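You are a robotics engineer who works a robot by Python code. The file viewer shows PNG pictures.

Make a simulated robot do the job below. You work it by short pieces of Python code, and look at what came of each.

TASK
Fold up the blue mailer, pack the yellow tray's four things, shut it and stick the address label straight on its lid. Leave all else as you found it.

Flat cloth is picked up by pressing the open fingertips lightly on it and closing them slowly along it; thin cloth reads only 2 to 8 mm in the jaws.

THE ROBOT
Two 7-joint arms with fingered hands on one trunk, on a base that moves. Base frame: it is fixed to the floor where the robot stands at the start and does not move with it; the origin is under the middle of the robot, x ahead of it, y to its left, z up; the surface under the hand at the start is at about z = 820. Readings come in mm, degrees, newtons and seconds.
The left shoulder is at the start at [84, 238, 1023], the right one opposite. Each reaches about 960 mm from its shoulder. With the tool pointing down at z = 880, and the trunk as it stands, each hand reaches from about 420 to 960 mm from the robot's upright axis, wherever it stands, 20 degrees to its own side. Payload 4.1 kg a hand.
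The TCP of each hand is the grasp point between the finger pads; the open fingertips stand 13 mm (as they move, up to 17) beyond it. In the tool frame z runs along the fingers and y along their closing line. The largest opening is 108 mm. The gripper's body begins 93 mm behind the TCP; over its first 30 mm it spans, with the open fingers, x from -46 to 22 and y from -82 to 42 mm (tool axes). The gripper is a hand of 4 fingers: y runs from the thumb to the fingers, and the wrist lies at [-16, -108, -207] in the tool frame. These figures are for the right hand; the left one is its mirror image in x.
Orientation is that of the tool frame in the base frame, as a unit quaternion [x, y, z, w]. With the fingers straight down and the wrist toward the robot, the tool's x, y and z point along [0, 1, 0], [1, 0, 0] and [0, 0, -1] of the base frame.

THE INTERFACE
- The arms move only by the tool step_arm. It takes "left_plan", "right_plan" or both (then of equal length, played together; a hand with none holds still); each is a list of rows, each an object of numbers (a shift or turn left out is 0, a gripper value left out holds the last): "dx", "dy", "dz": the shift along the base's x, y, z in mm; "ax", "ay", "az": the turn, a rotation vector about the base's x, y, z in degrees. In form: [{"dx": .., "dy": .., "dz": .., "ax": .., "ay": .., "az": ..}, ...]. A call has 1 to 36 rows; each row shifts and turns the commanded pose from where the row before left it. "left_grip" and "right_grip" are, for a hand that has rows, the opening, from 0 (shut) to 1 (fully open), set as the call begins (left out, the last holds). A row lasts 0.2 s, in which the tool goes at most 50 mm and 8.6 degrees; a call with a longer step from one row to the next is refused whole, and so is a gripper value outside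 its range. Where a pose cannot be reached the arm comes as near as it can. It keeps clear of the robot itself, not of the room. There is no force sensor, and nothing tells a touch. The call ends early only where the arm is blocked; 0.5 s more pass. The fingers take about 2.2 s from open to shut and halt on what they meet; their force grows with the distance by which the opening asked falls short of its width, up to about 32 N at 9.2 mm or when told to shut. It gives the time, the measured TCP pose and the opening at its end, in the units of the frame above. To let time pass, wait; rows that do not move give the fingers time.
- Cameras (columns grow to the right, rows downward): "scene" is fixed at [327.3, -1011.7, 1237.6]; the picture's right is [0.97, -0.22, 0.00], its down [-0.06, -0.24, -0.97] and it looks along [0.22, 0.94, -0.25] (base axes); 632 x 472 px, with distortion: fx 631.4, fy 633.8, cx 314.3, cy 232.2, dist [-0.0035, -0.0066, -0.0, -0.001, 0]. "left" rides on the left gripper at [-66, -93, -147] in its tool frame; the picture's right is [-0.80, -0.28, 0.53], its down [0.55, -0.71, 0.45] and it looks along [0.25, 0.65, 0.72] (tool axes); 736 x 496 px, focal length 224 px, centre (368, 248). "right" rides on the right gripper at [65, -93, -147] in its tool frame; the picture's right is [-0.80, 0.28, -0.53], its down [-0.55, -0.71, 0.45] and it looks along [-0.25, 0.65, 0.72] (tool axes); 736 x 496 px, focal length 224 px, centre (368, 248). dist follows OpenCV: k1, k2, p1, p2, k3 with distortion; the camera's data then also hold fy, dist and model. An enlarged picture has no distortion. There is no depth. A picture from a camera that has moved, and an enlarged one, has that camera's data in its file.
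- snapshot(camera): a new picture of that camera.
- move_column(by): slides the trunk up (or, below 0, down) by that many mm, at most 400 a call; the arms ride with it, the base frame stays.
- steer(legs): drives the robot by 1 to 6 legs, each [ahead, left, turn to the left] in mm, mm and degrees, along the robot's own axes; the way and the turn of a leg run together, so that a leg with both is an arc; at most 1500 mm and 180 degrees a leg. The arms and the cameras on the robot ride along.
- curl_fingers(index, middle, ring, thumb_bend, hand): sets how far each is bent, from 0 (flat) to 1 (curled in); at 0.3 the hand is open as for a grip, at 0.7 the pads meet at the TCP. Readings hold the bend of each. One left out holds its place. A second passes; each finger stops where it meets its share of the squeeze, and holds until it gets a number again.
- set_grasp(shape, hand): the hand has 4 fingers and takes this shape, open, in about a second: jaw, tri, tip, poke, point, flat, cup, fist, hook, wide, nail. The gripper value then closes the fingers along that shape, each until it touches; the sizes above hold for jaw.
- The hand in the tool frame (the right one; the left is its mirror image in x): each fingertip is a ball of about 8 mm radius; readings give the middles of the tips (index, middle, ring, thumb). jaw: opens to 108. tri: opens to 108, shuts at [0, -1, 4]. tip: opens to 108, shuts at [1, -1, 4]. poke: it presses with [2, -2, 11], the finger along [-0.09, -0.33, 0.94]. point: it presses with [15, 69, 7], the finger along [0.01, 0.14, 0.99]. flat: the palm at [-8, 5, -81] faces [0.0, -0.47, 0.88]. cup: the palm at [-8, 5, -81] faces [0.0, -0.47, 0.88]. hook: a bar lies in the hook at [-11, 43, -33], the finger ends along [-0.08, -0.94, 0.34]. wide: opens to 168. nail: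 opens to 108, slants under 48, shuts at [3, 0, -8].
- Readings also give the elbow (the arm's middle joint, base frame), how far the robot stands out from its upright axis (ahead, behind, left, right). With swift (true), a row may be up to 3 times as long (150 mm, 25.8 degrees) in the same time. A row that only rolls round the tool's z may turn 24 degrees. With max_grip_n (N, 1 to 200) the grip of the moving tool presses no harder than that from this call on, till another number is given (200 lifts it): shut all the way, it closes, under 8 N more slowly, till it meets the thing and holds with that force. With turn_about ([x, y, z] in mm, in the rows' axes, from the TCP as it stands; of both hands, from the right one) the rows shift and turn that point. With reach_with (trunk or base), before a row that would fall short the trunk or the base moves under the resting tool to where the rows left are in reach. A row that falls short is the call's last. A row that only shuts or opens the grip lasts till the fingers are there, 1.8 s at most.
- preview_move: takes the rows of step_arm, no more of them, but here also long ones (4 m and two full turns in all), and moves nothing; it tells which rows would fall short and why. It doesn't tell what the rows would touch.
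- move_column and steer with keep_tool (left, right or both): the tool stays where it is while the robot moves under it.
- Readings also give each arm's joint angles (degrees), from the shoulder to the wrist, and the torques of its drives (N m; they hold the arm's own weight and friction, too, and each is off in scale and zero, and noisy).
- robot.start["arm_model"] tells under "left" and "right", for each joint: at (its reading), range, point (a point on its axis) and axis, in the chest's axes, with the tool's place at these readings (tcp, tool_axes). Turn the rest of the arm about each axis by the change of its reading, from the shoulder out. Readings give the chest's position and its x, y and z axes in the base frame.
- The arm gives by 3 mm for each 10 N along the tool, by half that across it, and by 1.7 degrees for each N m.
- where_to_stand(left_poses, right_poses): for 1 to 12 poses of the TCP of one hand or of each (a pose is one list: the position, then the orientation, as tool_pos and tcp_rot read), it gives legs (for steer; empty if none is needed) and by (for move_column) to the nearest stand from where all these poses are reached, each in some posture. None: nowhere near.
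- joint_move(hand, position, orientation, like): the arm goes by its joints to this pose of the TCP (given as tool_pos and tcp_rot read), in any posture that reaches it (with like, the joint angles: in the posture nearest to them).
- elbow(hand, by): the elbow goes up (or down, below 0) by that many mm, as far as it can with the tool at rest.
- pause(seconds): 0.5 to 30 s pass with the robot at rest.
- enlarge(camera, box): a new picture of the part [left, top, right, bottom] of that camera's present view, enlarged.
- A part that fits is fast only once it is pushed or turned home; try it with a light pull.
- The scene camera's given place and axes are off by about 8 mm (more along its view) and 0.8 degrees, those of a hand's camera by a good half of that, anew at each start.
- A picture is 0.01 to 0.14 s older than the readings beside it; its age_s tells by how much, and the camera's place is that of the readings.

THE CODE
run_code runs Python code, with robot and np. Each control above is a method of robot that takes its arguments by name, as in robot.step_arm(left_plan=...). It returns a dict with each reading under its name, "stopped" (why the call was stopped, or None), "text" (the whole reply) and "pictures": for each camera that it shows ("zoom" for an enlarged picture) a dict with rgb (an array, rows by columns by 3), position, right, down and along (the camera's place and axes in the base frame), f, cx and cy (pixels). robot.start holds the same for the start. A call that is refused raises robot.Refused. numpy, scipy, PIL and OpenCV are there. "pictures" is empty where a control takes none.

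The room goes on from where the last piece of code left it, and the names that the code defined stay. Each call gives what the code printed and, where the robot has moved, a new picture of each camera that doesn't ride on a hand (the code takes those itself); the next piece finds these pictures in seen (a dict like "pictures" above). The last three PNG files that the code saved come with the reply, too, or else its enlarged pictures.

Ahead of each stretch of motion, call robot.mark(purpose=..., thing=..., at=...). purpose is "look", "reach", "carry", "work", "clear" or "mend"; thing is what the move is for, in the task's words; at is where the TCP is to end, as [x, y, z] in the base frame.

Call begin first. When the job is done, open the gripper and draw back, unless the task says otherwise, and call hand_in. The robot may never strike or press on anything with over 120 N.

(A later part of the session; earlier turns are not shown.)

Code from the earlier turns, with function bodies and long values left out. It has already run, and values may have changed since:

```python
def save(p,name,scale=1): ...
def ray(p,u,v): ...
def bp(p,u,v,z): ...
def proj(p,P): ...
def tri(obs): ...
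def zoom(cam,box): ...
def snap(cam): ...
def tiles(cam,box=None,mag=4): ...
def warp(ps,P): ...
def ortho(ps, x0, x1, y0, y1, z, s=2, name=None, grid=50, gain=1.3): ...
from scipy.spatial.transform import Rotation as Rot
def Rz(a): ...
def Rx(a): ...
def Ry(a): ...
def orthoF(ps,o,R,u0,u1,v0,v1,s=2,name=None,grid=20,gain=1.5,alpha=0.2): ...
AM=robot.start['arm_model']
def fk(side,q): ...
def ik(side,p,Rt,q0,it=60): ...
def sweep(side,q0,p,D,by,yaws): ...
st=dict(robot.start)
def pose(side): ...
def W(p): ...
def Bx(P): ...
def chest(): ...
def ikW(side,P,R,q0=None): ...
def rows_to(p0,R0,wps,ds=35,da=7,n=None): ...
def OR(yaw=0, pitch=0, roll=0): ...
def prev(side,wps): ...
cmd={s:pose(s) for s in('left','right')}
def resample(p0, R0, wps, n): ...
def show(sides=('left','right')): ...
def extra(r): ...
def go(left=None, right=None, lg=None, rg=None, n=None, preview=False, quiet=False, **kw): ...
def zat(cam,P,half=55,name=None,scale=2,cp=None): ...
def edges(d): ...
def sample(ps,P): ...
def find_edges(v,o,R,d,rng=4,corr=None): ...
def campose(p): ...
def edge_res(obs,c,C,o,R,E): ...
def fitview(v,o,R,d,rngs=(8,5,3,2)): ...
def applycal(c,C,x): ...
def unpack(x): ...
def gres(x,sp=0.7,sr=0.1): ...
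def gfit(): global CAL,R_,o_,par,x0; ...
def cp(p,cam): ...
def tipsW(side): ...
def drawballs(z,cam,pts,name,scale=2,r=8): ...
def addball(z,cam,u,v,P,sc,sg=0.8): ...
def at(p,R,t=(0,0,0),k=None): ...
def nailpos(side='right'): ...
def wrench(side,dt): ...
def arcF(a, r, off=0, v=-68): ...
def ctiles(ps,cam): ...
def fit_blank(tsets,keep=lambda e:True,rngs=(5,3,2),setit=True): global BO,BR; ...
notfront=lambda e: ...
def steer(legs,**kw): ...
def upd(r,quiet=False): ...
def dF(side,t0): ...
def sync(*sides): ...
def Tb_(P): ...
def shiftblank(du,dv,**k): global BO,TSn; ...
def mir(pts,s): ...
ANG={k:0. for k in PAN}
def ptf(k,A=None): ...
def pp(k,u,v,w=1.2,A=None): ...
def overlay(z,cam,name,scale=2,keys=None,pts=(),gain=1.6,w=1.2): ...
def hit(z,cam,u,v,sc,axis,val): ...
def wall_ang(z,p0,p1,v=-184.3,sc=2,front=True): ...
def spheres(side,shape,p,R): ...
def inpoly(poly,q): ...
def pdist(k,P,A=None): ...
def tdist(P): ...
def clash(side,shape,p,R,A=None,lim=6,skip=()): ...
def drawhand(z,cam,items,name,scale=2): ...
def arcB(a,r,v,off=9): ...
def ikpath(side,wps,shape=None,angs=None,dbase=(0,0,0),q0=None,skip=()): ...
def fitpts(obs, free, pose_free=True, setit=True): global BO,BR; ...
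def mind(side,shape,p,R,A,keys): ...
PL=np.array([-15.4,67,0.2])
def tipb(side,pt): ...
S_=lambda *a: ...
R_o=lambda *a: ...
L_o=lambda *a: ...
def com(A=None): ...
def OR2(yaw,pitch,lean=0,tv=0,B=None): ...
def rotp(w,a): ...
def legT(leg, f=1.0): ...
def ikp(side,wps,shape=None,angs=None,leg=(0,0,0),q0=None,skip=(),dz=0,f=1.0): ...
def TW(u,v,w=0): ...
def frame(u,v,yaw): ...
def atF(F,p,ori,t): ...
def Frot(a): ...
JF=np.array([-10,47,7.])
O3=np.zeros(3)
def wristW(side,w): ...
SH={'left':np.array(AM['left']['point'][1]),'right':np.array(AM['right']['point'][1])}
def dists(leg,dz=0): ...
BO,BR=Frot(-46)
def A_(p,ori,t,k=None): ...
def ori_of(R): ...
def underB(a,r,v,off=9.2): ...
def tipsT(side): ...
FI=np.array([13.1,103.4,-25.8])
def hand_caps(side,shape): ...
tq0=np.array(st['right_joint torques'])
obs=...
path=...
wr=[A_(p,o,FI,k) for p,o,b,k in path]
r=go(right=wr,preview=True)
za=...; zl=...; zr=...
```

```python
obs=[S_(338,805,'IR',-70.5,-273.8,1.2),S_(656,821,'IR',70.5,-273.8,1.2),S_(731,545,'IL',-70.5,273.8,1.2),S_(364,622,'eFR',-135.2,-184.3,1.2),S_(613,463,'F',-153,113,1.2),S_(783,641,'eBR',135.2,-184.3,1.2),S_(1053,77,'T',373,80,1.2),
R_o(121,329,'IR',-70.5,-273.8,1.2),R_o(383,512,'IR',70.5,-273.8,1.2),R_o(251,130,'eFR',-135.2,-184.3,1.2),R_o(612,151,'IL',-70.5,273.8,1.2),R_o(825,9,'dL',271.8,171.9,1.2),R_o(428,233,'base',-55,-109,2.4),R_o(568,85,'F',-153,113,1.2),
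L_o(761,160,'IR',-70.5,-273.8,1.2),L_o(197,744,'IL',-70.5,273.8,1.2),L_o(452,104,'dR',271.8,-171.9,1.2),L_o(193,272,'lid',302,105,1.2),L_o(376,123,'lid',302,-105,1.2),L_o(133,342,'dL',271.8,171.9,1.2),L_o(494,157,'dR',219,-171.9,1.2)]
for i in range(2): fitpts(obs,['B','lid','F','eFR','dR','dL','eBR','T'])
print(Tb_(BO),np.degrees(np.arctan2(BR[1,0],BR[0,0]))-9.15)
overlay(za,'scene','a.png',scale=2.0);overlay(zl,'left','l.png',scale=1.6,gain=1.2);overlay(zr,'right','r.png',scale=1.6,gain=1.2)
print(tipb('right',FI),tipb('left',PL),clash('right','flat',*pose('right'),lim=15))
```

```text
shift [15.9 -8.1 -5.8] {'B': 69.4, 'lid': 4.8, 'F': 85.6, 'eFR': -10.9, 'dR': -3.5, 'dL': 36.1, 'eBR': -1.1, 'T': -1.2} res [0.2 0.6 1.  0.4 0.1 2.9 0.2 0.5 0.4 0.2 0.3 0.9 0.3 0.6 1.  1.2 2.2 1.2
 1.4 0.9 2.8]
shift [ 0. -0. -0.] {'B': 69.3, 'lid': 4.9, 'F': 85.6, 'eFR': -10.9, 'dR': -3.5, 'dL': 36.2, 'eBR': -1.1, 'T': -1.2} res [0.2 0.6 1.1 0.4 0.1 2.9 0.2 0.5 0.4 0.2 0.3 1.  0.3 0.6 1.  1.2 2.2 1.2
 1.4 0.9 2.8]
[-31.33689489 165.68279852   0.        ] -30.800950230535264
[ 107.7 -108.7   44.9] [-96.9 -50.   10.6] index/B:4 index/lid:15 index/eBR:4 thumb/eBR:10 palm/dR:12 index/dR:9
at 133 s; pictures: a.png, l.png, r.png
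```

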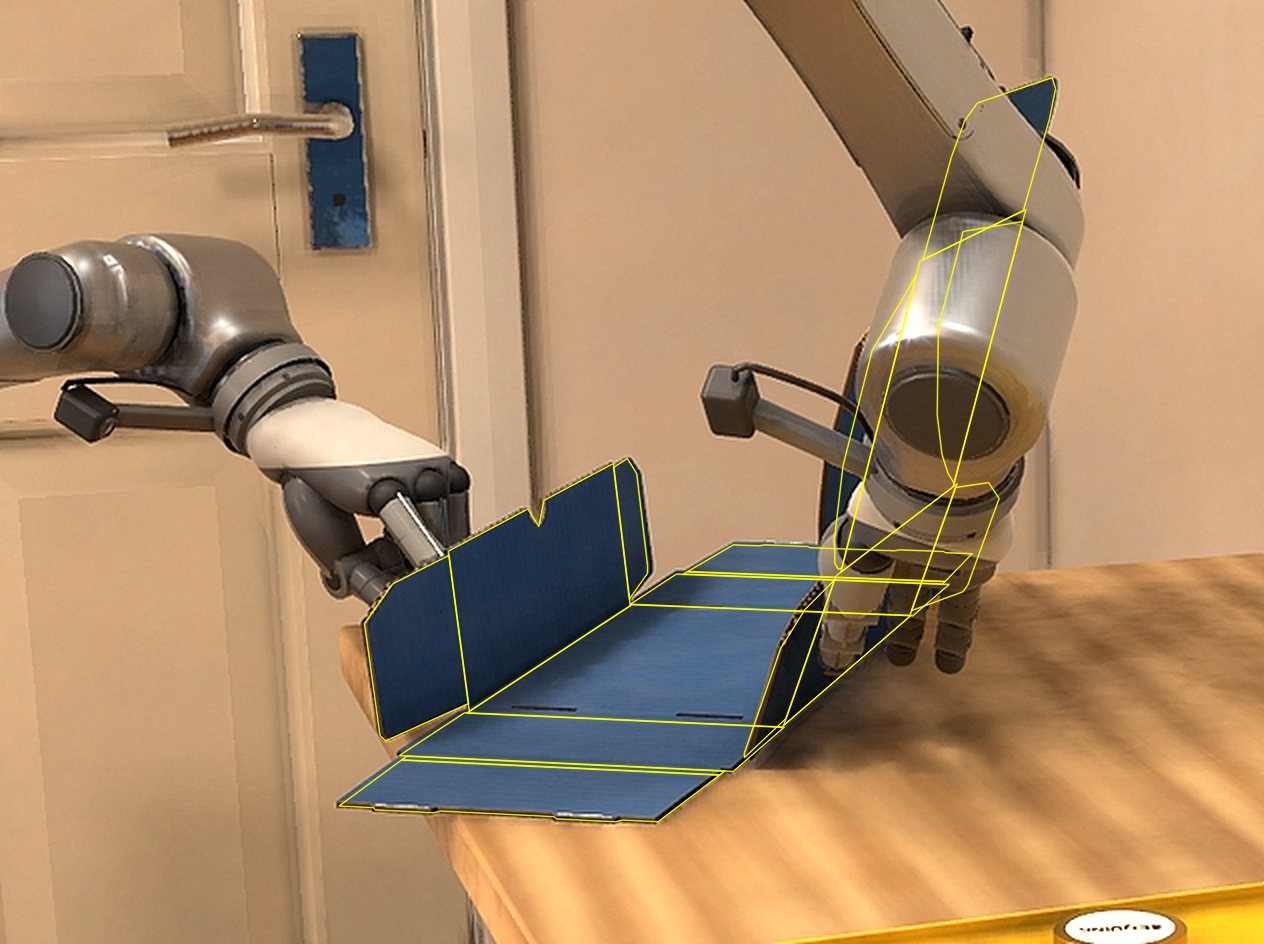

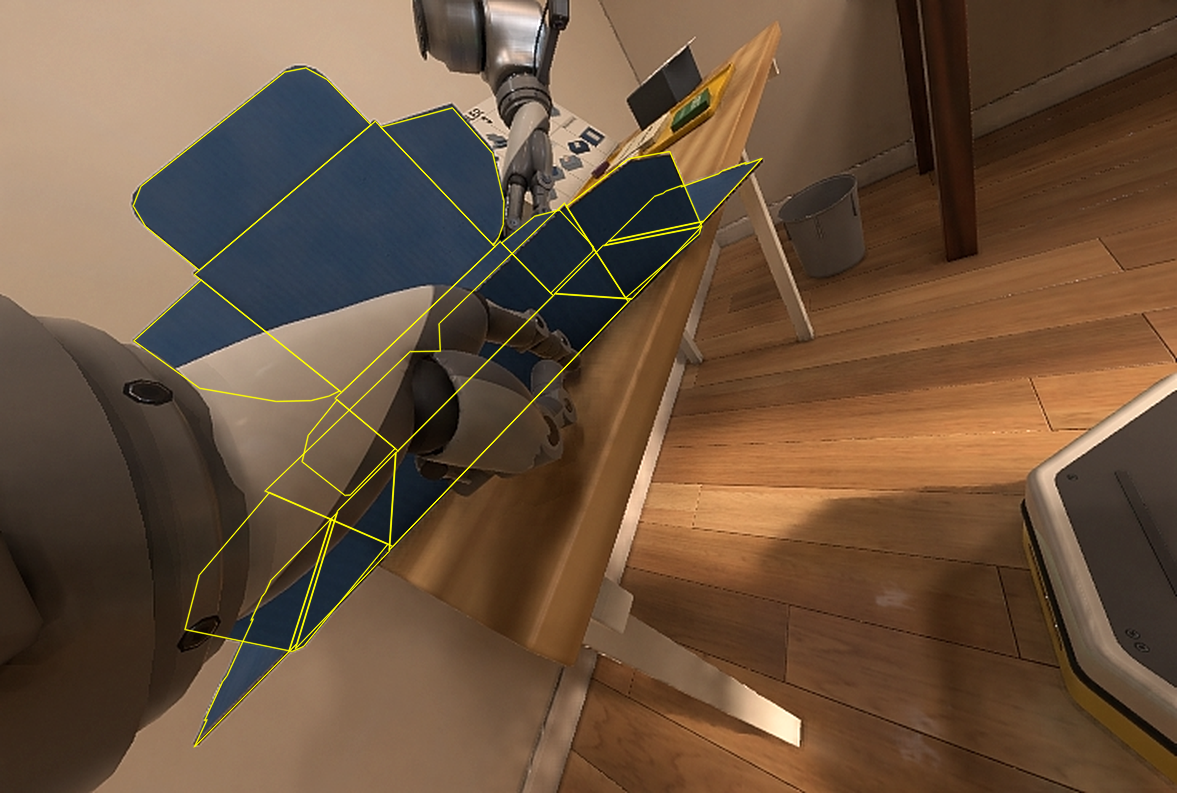

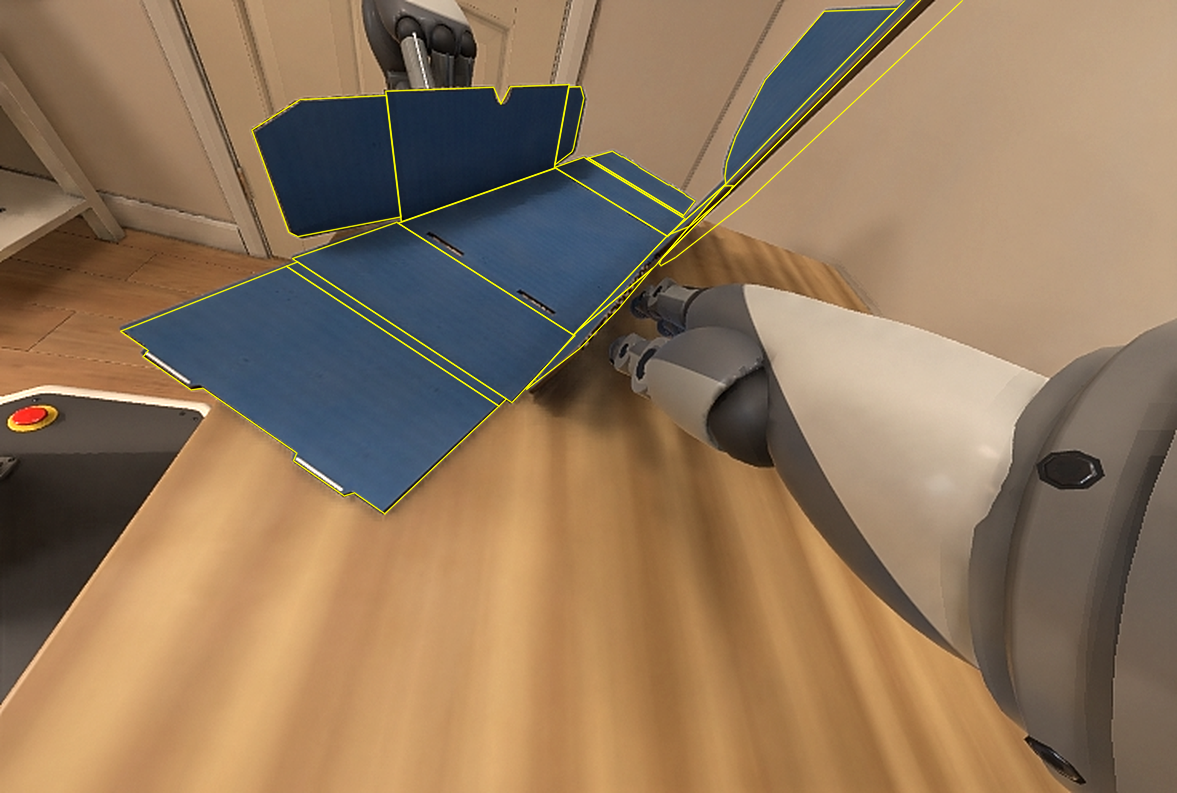

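```python
ANG.update(B=70.5,lid=3,dR=0,dL=40,T=0)
sync('left','right')
wl=[A_([-112,-40,50],(-25,16),PL,2),at([-105,12,85],OR2(-10,6),O3,3),at([-80,25,108],OR2(0,0),O3,2)]
wr=[A_([122,-150,55],(96,-4,12),FI,3),A_([126,-168,62],(94,-10,10),FI,4)]
ikp('left',wl,'point');print(clash('left','jaw',*wl[-1][:2],lim=15));ikp('right',wr,'flat')
r=go(left=wl,right=wr,preview=True)
ikp('left',[at([-79,25,42],OR2(0,0))],'jaw',q0=[30,70,-60,130,30,-40,40])
```

```text
[-164    1   32] [  8  70 -26 135  67 -40  -5] e 0.0 mg 9 elbT [-523.  600.  205.] 
[-105   12   85] [ 33  71 -43 135  52 -54  31] e 0.0 mg 9 elbT [-424.  587.  253.] 
[-80  25 108] [ 48  71 -54 132  54 -61  45] e 0.0 mg 12 elbT [-375.  573.  298.] 

[ 142 -253   32] [ 113   34 -147   84 -149  -33  -89] e 0.8 mg 0 elbT [-209. -275.  514.] 
[ 145 -273   51] [ 117   34 -147   88 -159  -30  -78] e 12.7 mg 0 elbT [-220. -266.  542.] 
every row is in reach
left fingertips at the last pose, as now bent (base frame): [[411.0, 704.0, 929.0], [350.0, 756.0, 990.0], [354.0, 772.0, 997.0], [381.0, 720.0, 958.0]]
right fingertips at the last pose, as now bent (base frame): [[473.0, 489.0, 881.0], [499.0, 493.0, 870.0], [519.0, 477.0, 872.0], [460.0, 442.0, 893.0]]
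[-79  25  42] [ 43  68 -58 129  45 -57  45] e 0.0 mg 15 elbT [-381.  567.  260.]
at 133 s; pictures: scene
```

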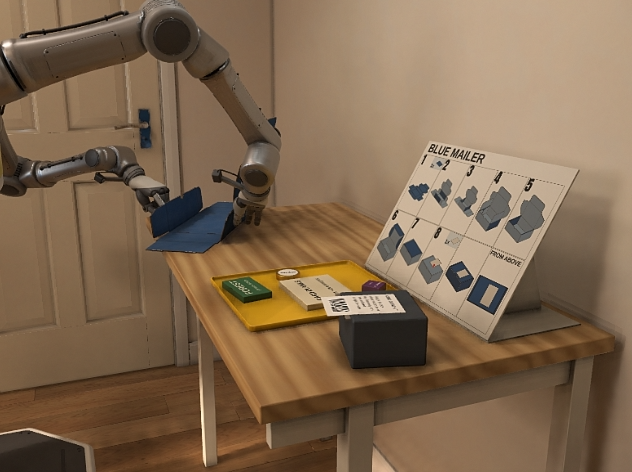

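```python
LP=FI.copy()
def earpt(k,e,l,h,off=8.0,A=None):
    A=dict(A or ANG);A[k]=e;su=1 if k[1]=='B' else -1;sv=1 if k[2]=='L' else -1
    return pp(k,su*(76.3+h),sv*(112.8+l),-off,A)
A75=dict(ANG,B=75,F=88)
pathB=[(earpt('eBR',e,55,h,o,A75),(y,p,ln),{'eBR':e,'B':75}) for e,h,o,y,p,ln in [(0,32,14,90,-5,8),(30,28,8,80,-8,4),(60,26,8,70,-10,0),(90,25,8,60,-12,0),(120,25,8,52,-14,0),(152,25,8,48,-15,0),(120,25,8,52,-14,0),(85,28,14,60,-12,0)]]
pathT=[([-30,-175,80],(72,-8,0),{'eBR':90}),([-88,-188,82],(80,-6,0),{'eBR':90})]
pathF=[(earpt('eFR',e,55,h,o,A75),(y,p,ln),{'eFR':e,'eBR':90,'F':88}) for e,h,o,y,p,ln in [(-11,50,16,80,-6,0),(30,45,8,80,-8,0),(60,42,8,82,-10,0),(90,40,8,85,-12,0),(120,40,8,88,-14,0),(152,40,8,90,-15,0),(120,40,8,88,-14,0),(85,45,14,85,-10,0)]]
allp=pathB+pathT+pathF
wE=[A_(p,o,LP) for p,o,a in allp]
for w,(p,o,a) in zip(wE,allp): print(np.round(p),o,clash('right','long',*w,dict(ANG,**a),lim=7),round(np.linalg.norm(wristW('right',w)-(chest()[0]+chest()[1]@SH['right']))))
wS=[A_([u,-116+x,z],(90,p),JF) for u,x,z,p in [(-15,-60,90,20),(-15,-180,50,45),(-15,-180,-15,62),(-15,-140,-22,68),(-15,-110,60,68),(-10,-62,108,68),(-5,0,125,68),(0,59,110,42),(0,60,60,10),(0,40,35,0)]]
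print([round(np.linalg.norm(wristW('right',w)-(chest()[0]+chest()[1]@SH['right']))) for w in wS])
r=go(right=[w+(1,) for w in wE+wS],preview=True)
```

```text
[  99. -168.   28.] (90, -5, 8) index/eBR:4 501
[  65. -165.   33.] (80, -8, 4) index/eBR:-1 438
[  41. -148.   37.] (70, -10, 0) index/eBR:-1 404
[  30. -122.   40.] (60, -12, 0) index/eBR:-1 409
[ 32. -93.  39.] (52, -14, 0) index/eBR:-1 437
[ 50. -69.  34.] (48, -15, 0) index/eBR:-1 470
[ 32. -93.  39.] (52, -14, 0) index/eBR:-1 437
[  32. -133.   42.] (60, -12, 0) index/eBR:5 401
[ -30 -175   80] (72, -8, 0)  326
[ -88 -188   82] (80, -6, 0)  291
[-105. -164.   50.] (80, -6, 0) index/eFR:6 312
[ -58. -165.   47.] (80, -8, 0) index/eFR:-1 340
[ -35. -148.   45.] (82, -10, 0) index/eFR:-1 375
[ -23. -122.   43.] (85, -12, 0) index/eFR:-1 413
[-25. -93.  43.] (88, -14, 0) index/eFR:-1 444
[-44. -69.  42.] (90, -15, 0) index/eFR:-1 461
[-25. -93.  43.] (88, -14, 0) index/eFR:-1 444
[ -24. -133.   48.] (85, -10, 0) index/eFR:5 398
[351, 376, 492, 528, 465, 447, 465, 442, 463, 473]
right hand would fall short: row 16 (row 16: the arm would meet the robot's body; short by 10.0 mm and 1.0 degrees; another posture of the arm reaches the last pose; with reach_with the robot looks for a place from which the rows are in reach)
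right fingertips at the last pose, as now bent (base frame): [[389.0, 682.0, 887.0], [417.0, 684.0, 882.0], [435.0, 666.0, 886.0], [370.0, 636.0, 891.0]]
at 133 s; pictures: scene
```

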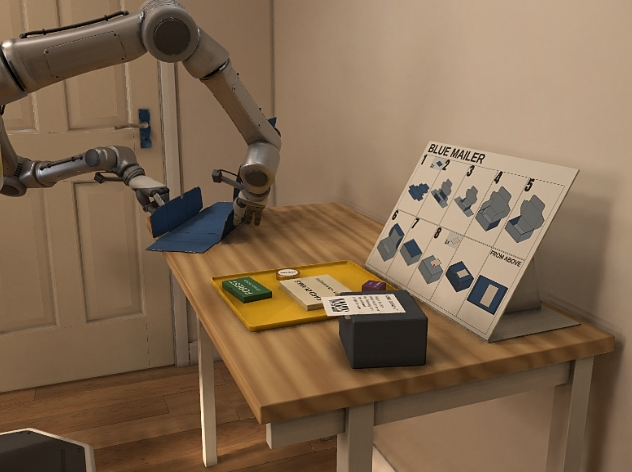

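```python
wr=[A_([120,-150,55],(96,0,12),FI,3),A_([122,-168,62],(93,-4,10),FI,4)]
robot.mark(purpose='reach',thing='blue mailer: front wall (left hand), back right ear (right hand)',at=list(wl[-1][0]))
go(left=wl,right=wr)
upd(robot.set_grasp(shape='jaw',hand='left'))
upd(robot.curl_fingers(middle=1,ring=1,hand='right'))
print(tipsT('left'),tipsT('right'),st['right_bend'])
S0=snap('scene')
za=zat('scene',W([0,-30,110]),half=115)
overlay(za,'scene','a.png',scale=2.0)
zr=snap('right');overlay(zr,'right','r.png',scale=1.6,gain=1.2)
zl=snap('left');overlay(zl,'left','l.png',scale=1.6,gain=1.2)
```

```text
>> left joints allow a turn about the tool's z of: [220.0, -110.0]
  >> right joints allow a turn about the tool's z of: [30.0, -70.0]
left box [-79.4  24.9 108.1] err [ 0.6 -0.1  0.1] [ 0.2 -0.1  0.3] w 103.7 q [31, 51, -26, 132, 51, -85, 30]
   tips [[-11.0, 10.3, 108.3], [-87.3, 36.1, 169.3], [-89.7, 51.7, 176.5], [-44.9, 13.4, 137.1]]
right box [ 136.8 -270.9   39.8] err [-0.3  1.2 -0.7] [-0.  -0.1  0. ] w 0.0 q [115, 38, -146, 91, -150, -26, -89]
   tips [[121.5, -165.6, 62.3], [144.6, -154.0, 50.6], [168.8, -162.8, 51.7], [124.7, -217.2, 68.4]]
[[ -7.8  57.    5.3]
 [ 10.1  62.2   3.3]
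 [ 28.   61.9   0.4]
 [  7.4 -61.7   1.2]] [[ 13.3 104.6 -26.9]
 [-12.1  50.1   9.9]
 [-34.4  44.2   4.1]
 [ 14.   52.6 -29.8]] [0.0, 0.36, 0.42, 0.31]
at 138 s; pictures: scene, a.png, r.png, l.png
```

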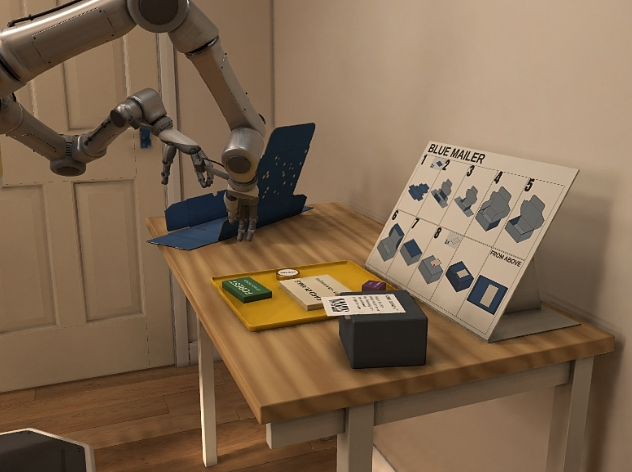

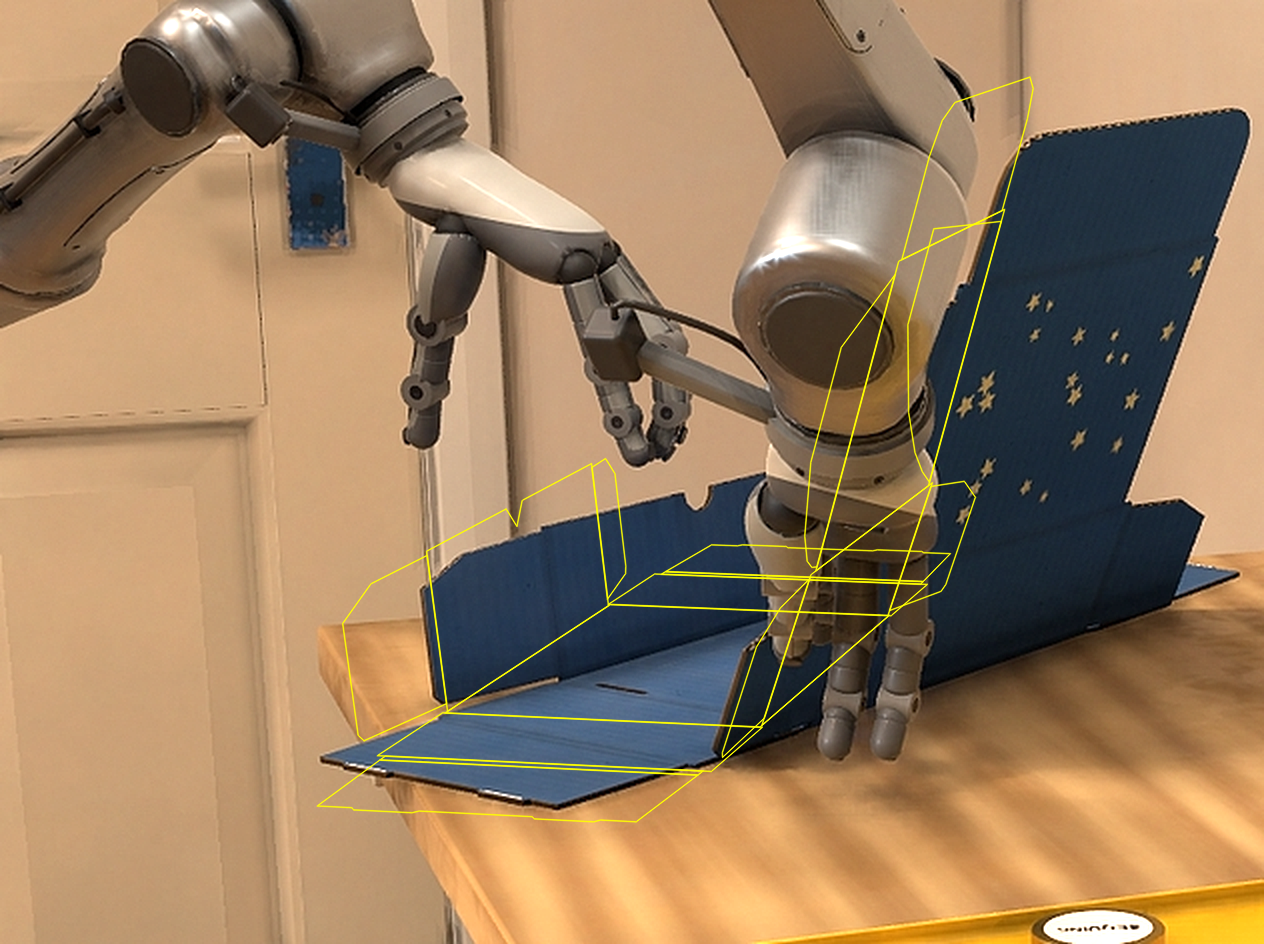

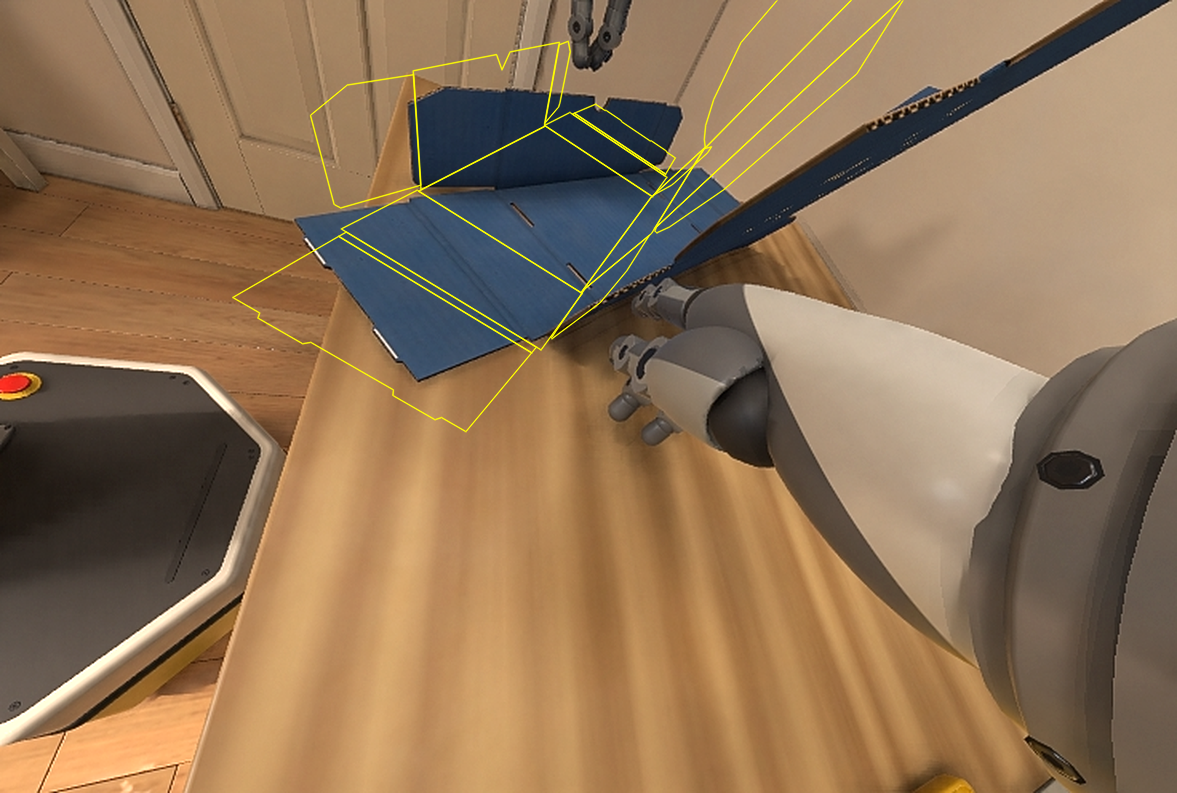

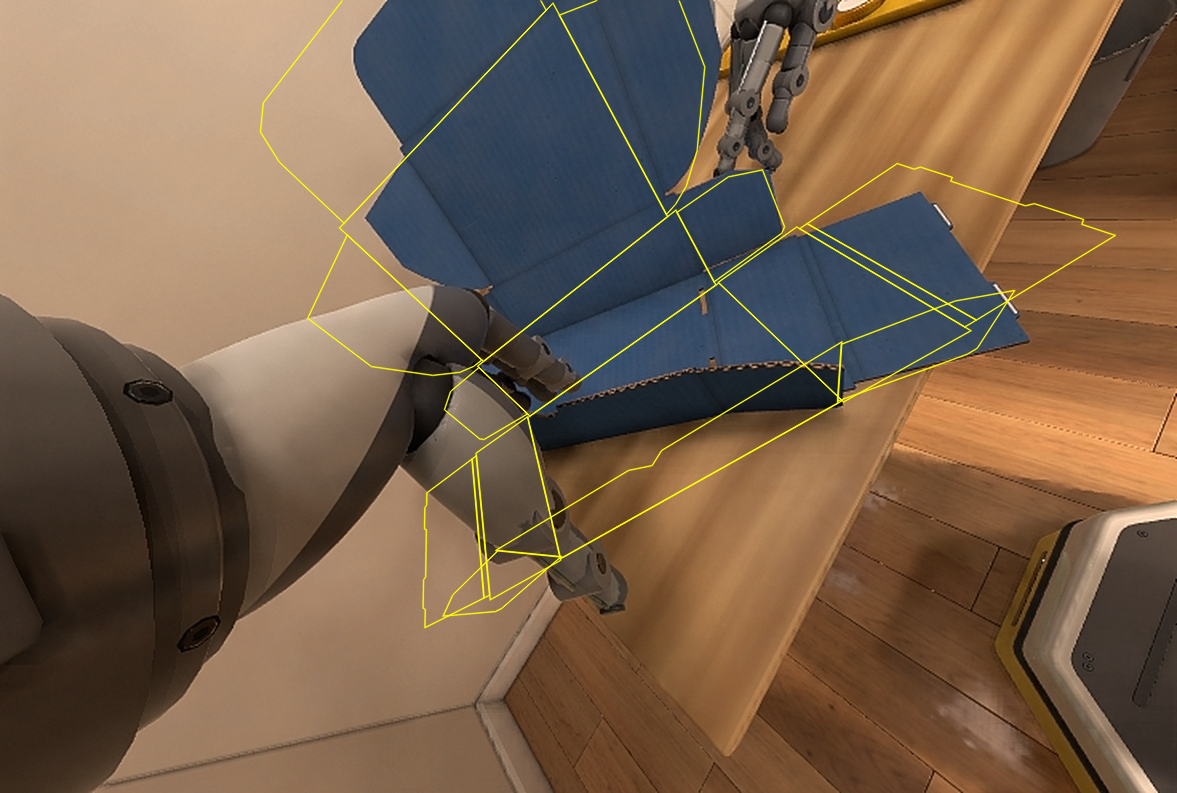

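```python
r=robot.snapshot(camera='right');print([k for k in r if 'bend' in k],r.get('right_bend'))
if 'right_bend' in r: upd(r)
print(tipsT('right'),[Bx(t).round() for t in tipsW('right')])
obs=[S_(320,760,'IR',-70.5,-273.8,1.2),S_(560,806,'IR',70.5,-273.8,1.2),S_(1239,574,'IL',70.5,273.8,1.2),S_(423,591,'eFR',-135.2,-184.3,1.2),S_(743,650,'eBR',135.2,-184.3,1.2),S_(1203,514,'eBL',135.2,184.3,1.2),S_(1217,236,'lid',302,105,1.2),S_(955,286,'lid',302,-105,1.2),
R_o(294,218,'IR',-70.5,-273.8,1.2),R_o(417,379,'IR',70.5,-273.8,1.2),R_o(408,101,'eFR',-135.2,-184.3,1.2),R_o(701,169,'IL',-70.5,273.8,1.2),R_o(681,108,'eFL',-135.2,184.3,1.2),
L_o(1029,341,'IR',-70.5,-273.8,1.2),L_o(920,192,'IR',70.5,-273.8,1.2),L_o(365,217,'dL',271.8,171.9,1.2),L_o(403,265,'dL',219,171.9,1.2),L_o(400,149,'lid',302,105,1.2),L_o(769,170,'eBR',135.2,-184.3,1.2)]
for i in range(4): fitpts(obs,['B','lid','F','eFR','dL','eBR','eFL','eBL'])
print(Tb_(BO),np.degrees(np.arctan2(BR[1,0],BR[0,0]))-9.15)
overlay(za,'scene','a.png',scale=2.0);overlay(zl,'left','l.png',scale=1.6,gain=1.2)
print(tipb('right',FI),tipb('left',O3),clash('right','long',*pose('right'),lim=15))
from scipy.spatial.transform import Slerp
def chk(side,wps,shape,angs=None,lim=5,skip=(),start=None):
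    p0,R0=start or cmd[side];A0=dict(ANG)
    for i,w in enumerate(wps):
        A1=dict(A0);A1.update(angs[min(i,len(angs)-1)] if angs else {})
        sl=Slerp([0,1],Rot.from_matrix([R0,w[1]]));n=max(2,int(np.linalg.norm(w[0]-p0)/8+np.degrees(Rot.from_matrix(w[1]@R0.T).magnitude())/4));best={}
        for t in np.linspace(0,1,n+1)[1:]:
            A={k:A0[k]+t*(A1[k]-A0[k]) for k in A0}
            sh=shape[i] if isinstance(shape,list) else shape
            for s in clash(side,sh,p0+t*(w[0]-p0),sl(t).as_matrix(),A,lim=lim,skip=skip).split():
                k,v=s.split(':');best[k]=min(best.get(k,99),float(v))
        c,C=chest();print(i,Bx(w[0]).round().astype(int),'wr',round(np.linalg.norm(wristW(side,w)-(c+C@SH[side]))),' '.join(f'{k}:{v:.0f}' for k,v in best.items()))
        p0,R0,A0=w[0],w[1],A1
```

```text
[] None
[[ 13.3 104.6 -26.9]
 [-12.1  50.1   9.9]
 [-34.4  44.2   4.1]
 [ 14.   52.6 -29.8]] [array([ 121., -165.,   62.]), array([ 144., -221.,   25.]), array([ 167., -225.,   27.]), array([ 125., -217.,   68.])]
shift [ 71.8  20.3 -22.7] {'B': 70.2, 'lid': -3.3, 'F': 90.2, 'eFR': -13.9, 'dL': 27.8, 'eBR': -2.8, 'eFL': -19.6, 'eBL': -6.0} res [0.1 1.  0.8 1.9 0.  0.1 0.8 1.1 0.8 1.1 1.4 1.3 3.3 1.4 1.  0.5 0.9 0.4
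 0.6]
shift [ 0.1  0.  -0. ] {'B': 70.3, 'lid': -3.3, 'F': 90.1, 'eFR': -13.9, 'dL': 27.8, 'eBR': -2.8, 'eFL': -19.7, 'eBL': -5.9} res [0.2 1.  0.9 1.9 0.  0.  0.8 1.1 0.9 1.1 1.4 1.2 3.3 1.3 1.  0.5 0.8 0.4
 0.6]
shift [ 0.  0. -0.] {'B': 70.3, 'lid': -3.3, 'F': 90.1, 'eFR': -13.9, 'dL': 27.8, 'eBR': -2.8, 'eFL': -19.7, 'eBL': -5.9} res [0.2 1.  0.9 1.9 0.  0.  0.8 1.1 0.9 1.1 1.4 1.2 3.3 1.3 1.  0.5 0.8 0.4
 0.6]
shift [ 0. -0.  0.] {'B': 70.3, 'lid': -3.3, 'F': 90.1, 'eFR': -13.9, 'dL': 27.8, 'eBR': -2.8, 'eFL': -19.7, 'eBL': -5.9} res [0.2 1.  0.9 1.9 0.  0.  0.8 1.1 0.9 1.1 1.4 1.2 3.3 1.3 1.  0.5 0.8 0.4
 0.6]
[ 40.83795294 146.33415522   0.        ] -53.53412339171195
[ 118.1 -153.3   61.2] [-141.3  -54.3  108.1] index/eBR:7
at 138 s; pictures: a.png, l.png
```

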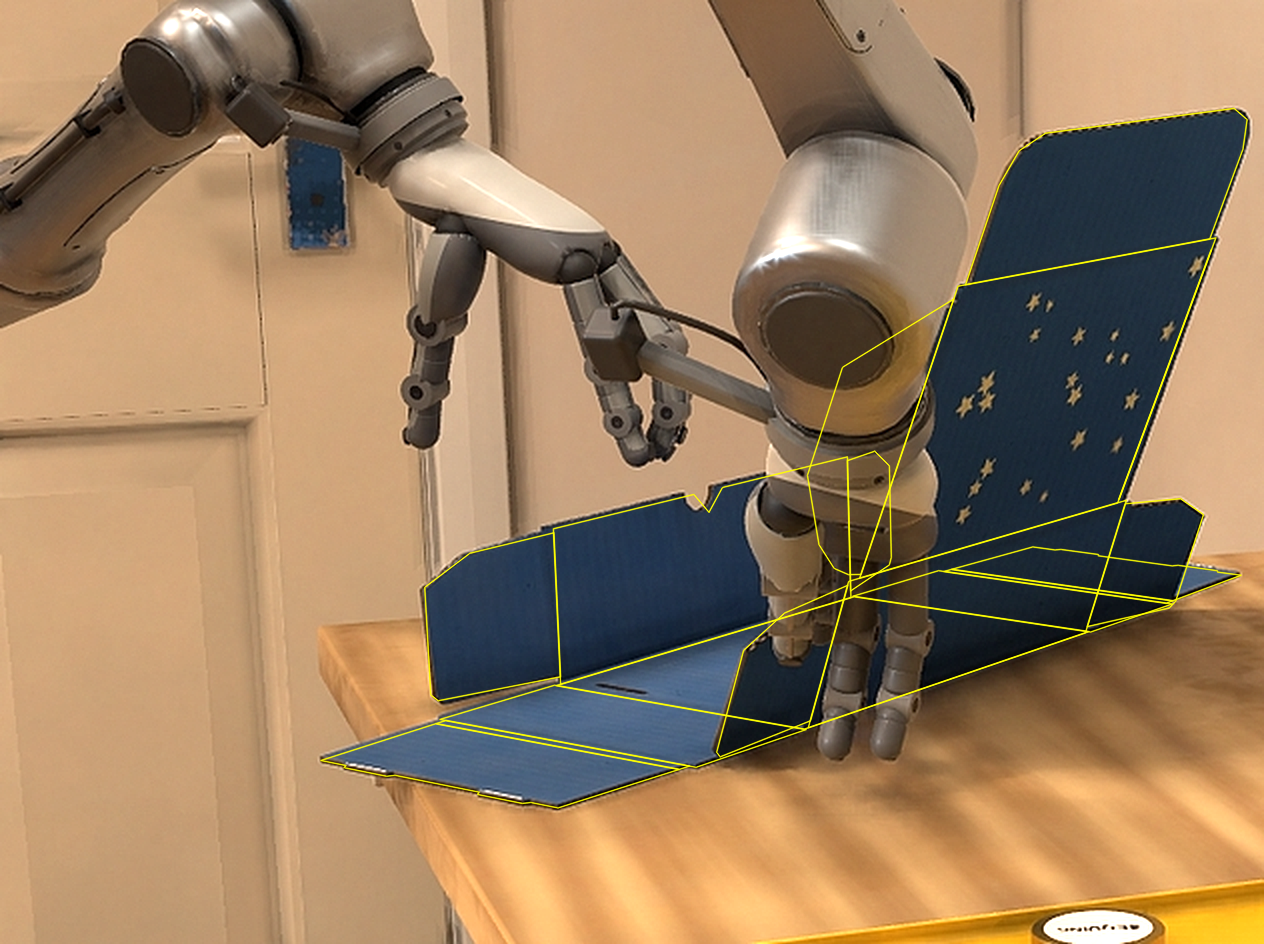

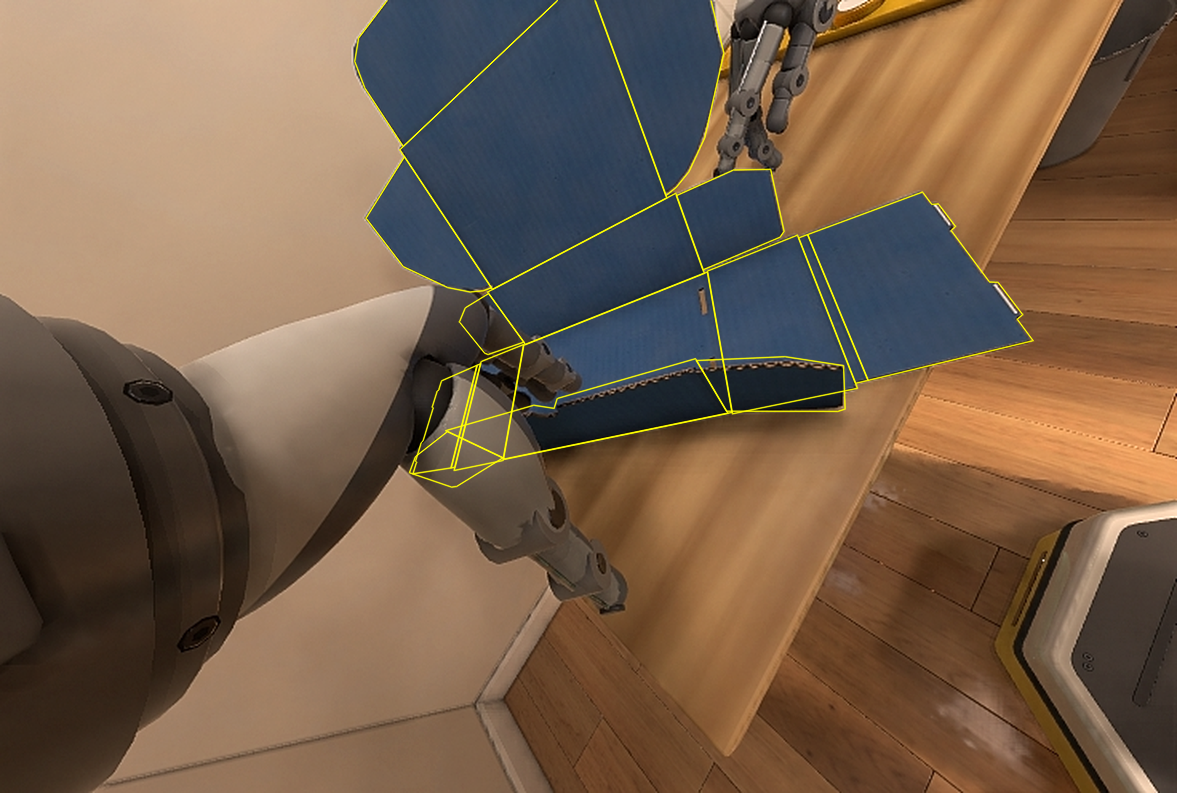

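```python
ANG.update(F=88.5,eFL=-12,eBL=-4,dL=30,lid=-1)
sync('left','right')
wl=[at([-100,0,106],OR2(6,0),O3,2),at([-78,22,92],OR2(0,0),O3,2),at([-77.3,22,42],OR2(0,0),O3,3)]
chk('left',wl,'jaw');ikp('left',wl)
go(left=wl,preview=True)
A75=dict(ANG,B=75,F=88)
pathB=[(earpt('eBR',e,55,h,o,A75),(y,p,ln),{'eBR':e,'B':75}) for e,h,o,y,p,ln in [(-3,34,14,100,-3,6),(30,28,8,85,-6,4),(60,26,8,72,-10,0),(90,25,8,60,-12,0),(120,25,8,54,-14,0),(152,25,8,50,-15,0),(120,25,8,54,-14,0),(85,28,14,64,-10,0)]]
pathT=[([-30,-178,80],(85,-2,0),{'eBR':90}),([-88,-190,82],(95,4,0),{'eBR':90})]
pathF=[(earpt('eFR',e,55,h,o,A75),(y,p,ln),{'eFR':e,'eBR':90,'F':88}) for e,h,o,y,p,ln in [(-13,50,16,92,2,0),(30,45,8,90,-3,0),(60,42,8,90,-8,0),(90,40,8,90,-12,0),(120,40,8,90,-14,0),(152,40,8,90,-15,0),(120,40,8,90,-14,0),(85,45,14,90,-8,0)]]
allp=pathB+pathT+pathF
wE=[A_(p,o,LP) for p,o,a in allp]
chk('right',wE,'long',[a for p,o,a in allp])
wS=[A_([u,-116+x,z],(90,p),JF) for u,x,z,p in [(-15,-60,90,20),(-15,-180,50,45),(-15,-180,-15,62),(-15,-140,-22,68),(-15,-110,60,68),(-10,-62,108,68),(-5,0,125,68),(0,59,110,42),(0,60,60,10),(0,40,35,0)]]
print([round(np.linalg.norm(wristW('right',w)-(chest()[0]+chest()[1]@SH['right']))) for w in wS])
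qr=ikp('right',wE+wS)
```

```text
0 [-100    0  106] wr 497 
1 [-78  22  92] wr 539 
2 [-77  22  42] wr 546 
[-100    0  106] [ 50  63 -47 115  72 -60  11] e 0.0 mg 29 elbT [-337.  542.  273.] 
[-78  22  92] [ 55  60 -51 106  79 -58  -1] e 0.0 mg 38 elbT [-314.  525.  279.] 
[-77  22  42] [ 51  58 -52 104  76 -55  -2] e 0.0 mg 40 elbT [-318.  519.  250.] 
every row is in reach
left fingertips at the last pose, as now bent (base frame): [[487.0, 707.0, 858.0], [504.0, 716.0, 859.0], [516.0, 729.0, 863.0], [414.0, 801.0, 861.0]]
0 [ 131 -268    6] wr 451 index/eBR:5
1 [  67 -271   18] wr 401 index/eBR:-1
2 [  21 -253   30] wr 403 index/eBR:-2
3 [ -12 -221   36] wr 435 index/eBR:-2
4 [ -20 -187   39] wr 475 index/eBR:-2
5 [  -8 -159   36] wr 508 index/eBR:-1
6 [ -20 -187   39] wr 475 index/eBR:-1
7 [  -3 -234   35] wr 417 index/eBR:-1
8 [ -26 -283   58] wr 337 
9 [ -66 -290   49] wr 319 
10 [ -90 -264   21] wr 357 index/eFR:-5
11 [ -45 -270   27] wr 363 index/eFR:-1
12 [ -22 -254   34] wr 393 index/eFR:-1
13 [ -10 -229   39] wr 431 index/eFR:-1
14 [ -12 -200   43] wr 464 index/eFR:-1
15 [ -31 -175   44] wr 490 index/eFR:-1
16 [ -12 -200   43] wr 464 index/eFR:-1
17 [ -11 -239   37] wr 408 index/eFR:-1
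[340, 321, 451, 499, 439, 428, 458, 445, 479, 492]
[ 131 -268    6] [ 109   45 -137  103 -123    0 -113] e 0.0 mg 10 elbT [-223. -350.  507.] 
[  67 -271   18] [  82   54  -93  113 -120   47 -120] e 0.0 mg 31 elbT [-238. -435.  381.] 
[  21 -253   30] [  90   43  -95  113 -120   62  -99] e 0.0 mg 31 elbT [-200. -355.  403.] 
[ -12 -221   36] [  95   34  -98  106 -114   65  -86] e 0.0 mg 38 elbT [-185. -288.  423.] 
[ -20 -187   39] [  97   29  -98   97 -108   65  -86] e 0.0 mg 47 elbT [-181. -257.  424.] 
[  -8 -159   36] [  96   27  -98   89 -104   65  -89] e 0.0 mg 49 elbT [-179. -247.  416.] 
[ -20 -187   39] [  97   29  -98   97 -107   65  -86] e 0.0 mg 47 elbT [-181. -257.  425.] 
[  -3 -234   35] [  94   36  -97  110 -118   64  -87] e 0.0 mg 34 elbT [-188. -308.  420.] 
[ -26 -283   58] [  89   44  -90  127 -131   64  -97] e 0.0 mg 17 elbT [-203. -362.  404.] 
[ -66 -290   49] [  82   41  -86  132 -141   66 -101] e 0.0 mg 12 elbT [-200. -360.  359.] 
[ -90 -264   21] [  86   33  -92  125 -141   66  -94] e 0.0 mg 19 elbT [-183. -301.  362.] 
[ -45 -270   27] [  87   39  -92  122 -133   61 -101] e 0.0 mg 22 elbT [-193. -340.  381.] 
[ -22 -254   34] [  90   41  -95  115 -121   55 -111] e 0.0 mg 29 elbT [-196. -341.  404.] 
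[ -10 -229   39] [  92   39  -96  106 -111   52 -121] e 0.0 mg 38 elbT [-193. -329.  414.] 
[ -12 -200   43] [  93   36  -96   99 -105   53 -127] e 0.0 mg 45 elbT [-187. -308.  411.] 
[ -31 -175   44] [  93   32  -95   93 -102   53 -129] e 0.0 mg 43 elbT [-181. -278.  407.] 
[ -12 -200   43] [  93   36  -96   99 -105   53 -127] e 0.0 mg 45 elbT [-187. -308.  411.] 
[ -11 -239   37] [  91   41  -95  112 -119   53 -114] e 0.0 mg 32 elbT [-196. -341.  409.] 
[ -25 -223   81] [  72   46  -75  131 -156   66 -104] e 0.0 mg 8 elbT [-224. -404.  308.] 
[ -25 -334   22] [ -10   33  -26  137 -164   28 -171] e 0.5 mg 0 elbT [-624. -429.   21.] 
[ -25 -324  -53] [ -13   31  -32  113 -164  -14 -172] e 21.5 mg 0 elbT [-647. -411.   14.] 
[ -25 -280  -63] [  -8   26  -34  103 -164  -23 -172] e 25.4 mg 0 elbT [-609. -381.   -5.] 
[ -25 -250   19] [  -5   24  -31  115 -164   -8 -172] e 21.5 mg 0 elbT [-589. -372.  -10.] 
[ -20 -202   67] [   2   20  -29  116 -164    2 -172] e 17.8 mg 0 elbT [-540. -348.  -17.] 
[ -15 -140   84] [  10   15  -28  110 -164    5 -172] e 17.9 mg 0 elbT [-483. -314.  -16.] 
[-10 -97  84] [  32   22  -35  112 -164   45 -153] e 25.5 mg 0 elbT [-347. -333.   55.] 
[ -10 -104   59] [  88   35  -89   99 -135   46 -111] e 0.0 mg 29 elbT [-185. -307.  381.] 
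[ -10 -123   42] [  94   33  -97   94 -119   43 -118] e 0.0 mg 45 elbT [-182. -284.  410.]
at 138 s; pictures: scene
```

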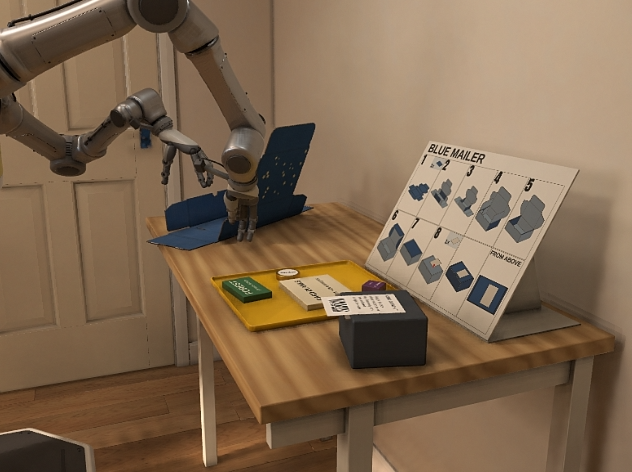

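```python
def ikfix(side,p,Rt,q0,j=2,it=40):
    q=np.array(q0,float);idx=[i for i in range(7) if i!=j]
    for k in range(it):
        P,R,pts,axs=fk(side,q);e=np.r_[p-P,200*Rot.from_matrix(Rt@R.T).as_rotvec()]
        if np.linalg.norm(e)<0.3: return q,True
        J=np.vstack([np.cross(axs,P-pts).T,200*axs.T])[:,idx]
        dq=J.T@np.linalg.solve(J@J.T+16*np.eye(6),e);dq*=min(1,0.5/np.abs(dq).max());q[idx]+=np.degrees(dq)
    return q,False
RG=np.array(AM['right']['range'])
def sols(side,w,q3s,leg=(0,0,0),dz=0):
    c,C=chest();T,Rd=legT(leg);c=T(c)+[0,0,dz];C=Rd@C;out=[]
    for q3 in q3s:
        found=[]
        for seed in ([40,40,q3,100,-120,50,-110],[40,40,q3,100,60,-50,60],[90,40,q3,100,-130,-50,-110],[90,40,q3,100,50,50,60],[0,30,q3,100,0,-30,0],[0,30,q3,100,170,30,170]):
            q,ok=ikfix(side,C.T@(w[0]-c),C.T@w[1],seed)
            if not ok: continue
            q=(q+180)%360-180;mg=np.minimum(q-RG[:,0],RG[:,1]-q).min()
            if mg>-8 and not any(np.abs(q-f).max()<3 for f in found): found.append(q);out.append((q.round().astype(int).tolist(),round(mg),Tb_(c+C@fk(side,q)[2][3]).round().astype(int).tolist()))
    return out
for i in (1,3,5,6,7,9):
    print('pose',i)
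    for s in sols('right',wS[i],(-140,-115,-90,-65,-40,-15)): print('  ',s)
```

```text
pose 1
   ([88, 21, -140, 146, 143, 115, -52], -2, [-178, -241, 331])
   ([71, 40, -140, 130, -57, -93, 129], 7, [-226, -390, 267])
   ([65, 47, -115, 148, 135, 86, -76], -4, [-251, -430, 258])
   ([50, 52, -115, 130, -62, -72, 114], 14, [-316, -477, 199])
   ([43, 55, -90, 148, 139, 68, -91], -4, [-344, -498, 191])
   ([28, 54, -90, 130, -62, -55, 101], 14, [-415, -507, 134])
   ([22, 54, -65, 147, 148, 52, -107], -3, [-438, -516, 129])
   ([5, 46, -65, 130, -56, -37, 81], 14, [-534, -486, 64])
   ([1, 45, -40, 143, 169, 36, -135], -5, [-547, -488, 63])
   ([-21, 16, -40, 139, -1, -31, 0], 5, [-705, -314, -8])
   ([-23, 11, -15, 130, -128, 33, 136], 14, [-708, -291, -12])
   ([-35, -29, -15, 145, 38, -68, -62], -6, [-716, -27, 48])
pose 3
   ([67, 19, -140, 116, 116, 115, -54], 0, [-217, -270, 194])
   ([61, 25, -140, 95, -66, -105, 145], 7, [-241, -319, 167])
   ([48, 37, -115, 118, 100, 86, -62], 26, [-300, -402, 136])
   ([45, 36, -115, 94, -84, -83, 139], 32, [-313, -402, 122])
   ([27, 42, -90, 118, 90, 62, -64], 26, [-410, -451, 80])
   ([28, 40, -90, 94, -100, -64, 140], 32, [-400, -440, 77])
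   ([5, 37, -65, 117, 77, 38, -61], 27, [-533, -436, 26])
   ([11, 38, -65, 96, -119, -45, 148], 24, [-493, -438, 35])
   ([-17, 13, -40, 106, 1, 21, -2], 36, [-675, -295, -20])
   ([-4, 29, -40, 100, -154, -27, 173], -1, [-587, -398, 1])
   ([-24, -10, -15, 95, -58, 42, 44], 13, [-701, -154, -11])
   ([-23, 1, -15, 116, 109, -31, -108], 24, [-706, -222, -17])
pose 5
   ([94, 11, -140, 126, 142, 121, -39], -6, [-181, -164, 355])
   ([81, 26, -140, 109, -53, -104, 146], 7, [-186, -283, 299])
   ([72, 35, -115, 129, 122, 92, -64], 15, [-211, -352, 264])
   ([63, 38, -115, 108, -68, -82, 133], 32, [-241, -384, 217])
   ([49, 43, -90, 130, 117, 68, -75], 14, [-293, -428, 169])
   ([43, 41, -90, 108, -79, -61, 126], 36, [-320, -428, 135])
   ([27, 40, -65, 130, 118, 45, -87], 14, [-394, -440, 81])
   ([23, 36, -65, 108, -89, -38, 123], 36, [-416, -423, 56])
   ([8, 28, -40, 127, 136, 19, -113], 17, [-502, -390, 6])
   ([6, 24, -40, 108, -114, -13, 134], 36, [-515, -366, -6])
   ([-14, -14, -15, 106, -86, 31, 76], 9, [-635, -133, -20])
   ([-18, -22, -15, 128, 60, -42, -72], 1, [-650, -76, 2])
pose 6
   ([101, 7, -140, 117, 154, 115, -28], 0, [-190, -121, 392])
   ([88, 23, -140, 104, -45, -100, 153], 7, [-178, -249, 335])
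   ([80, 31, -115, 122, 131, 91, -56], 22, [-189, -306, 306])
   ([69, 34, -115, 103, -61, -80, 138], 32, [-215, -348, 247])
   ([58, 38, -90, 123, 124, 68, -72], 21, [-252, -390, 200])
   ([50, 37, -90, 102, -73, -59, 128], 42, [-281, -394, 155])
   ([36, 36, -65, 123, 124, 46, -87], 21, [-340, -407, 99])
   ([30, 32, -65, 101, -84, -37, 121], 43, [-368, -389, 65])
   ([17, 24, -40, 120, 142, 20, -116], 22, [-441, -361, 12])
   ([14, 19, -40, 101, -105, -12, 126], 42, [-463, -328, -6])
   ([-4, -14, -15, 99, -89, 25, 80], 9, [-575, -129, -23])
   ([-8, -24, -15, 121, 53, -38, -67], -1, [-595, -67, 0])
pose 7
   ([104, 24, -140, 109, -26, -70, 158], 7, [-183, -229, 445])
   ([100, 28, -115, 117, 169, 69, -50], -5, [-182, -249, 435])
   ([83, 36, -115, 109, -30, -60, 130], 32, [-192, -333, 336])
   ([79, 38, -90, 117, 170, 59, -78], -6, [-197, -345, 324])
   ([61, 37, -90, 110, -28, -52, 103], 34, [-238, -376, 216])
   ([39, 28, -65, 111, -21, -46, 70], 33, [-316, -355, 90])
   ([35, 25, -40, 113, -172, 46, -144], -8, [-327, -349, 77])
   ([19, 5, -40, 113, -5, -46, 21], 28, [-431, -232, -8])
   ([16, -1, -15, 109, -157, 47, 164], 7, [-445, -206, -13])
pose 9
   ([129, 5, -140, 99, -160, 15, -27], 4, [-263, -59, 556])
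   ([116, 22, -140, 106, 10, -22, 140], 7, [-207, -189, 520])
   ([108, 27, -115, 93, -116, 29, -104], 32, [-192, -226, 483])
   ([98, 33, -115, 111, 35, -41, 98], 32, [-185, -283, 428])
   ([88, 33, -90, 94, -120, 48, -122], 44, [-183, -300, 379])
   ([77, 34, -90, 112, 39, -59, 74], 32, [-194, -328, 310])
   ([69, 31, -65, 95, -129, 65, -137], 35, [-203, -323, 262])
   ([57, 26, -65, 111, 34, -77, 53], 33, [-236, -316, 176])
   ([51, 20, -40, 97, -142, 81, -156], 16, [-251, -293, 142])
   ([38, 5, -40, 107, 18, -93, 25], 22, [-320, -214, 59])
   ([36, -1, -15, 100, -164, 95, 177], -5, [-333, -188, 50])
   ([29, -25, -15, 101, -8, -97, -11], -2, [-411, -46, 53])
at 138 s; pictures: none, as the robot has not moved
```

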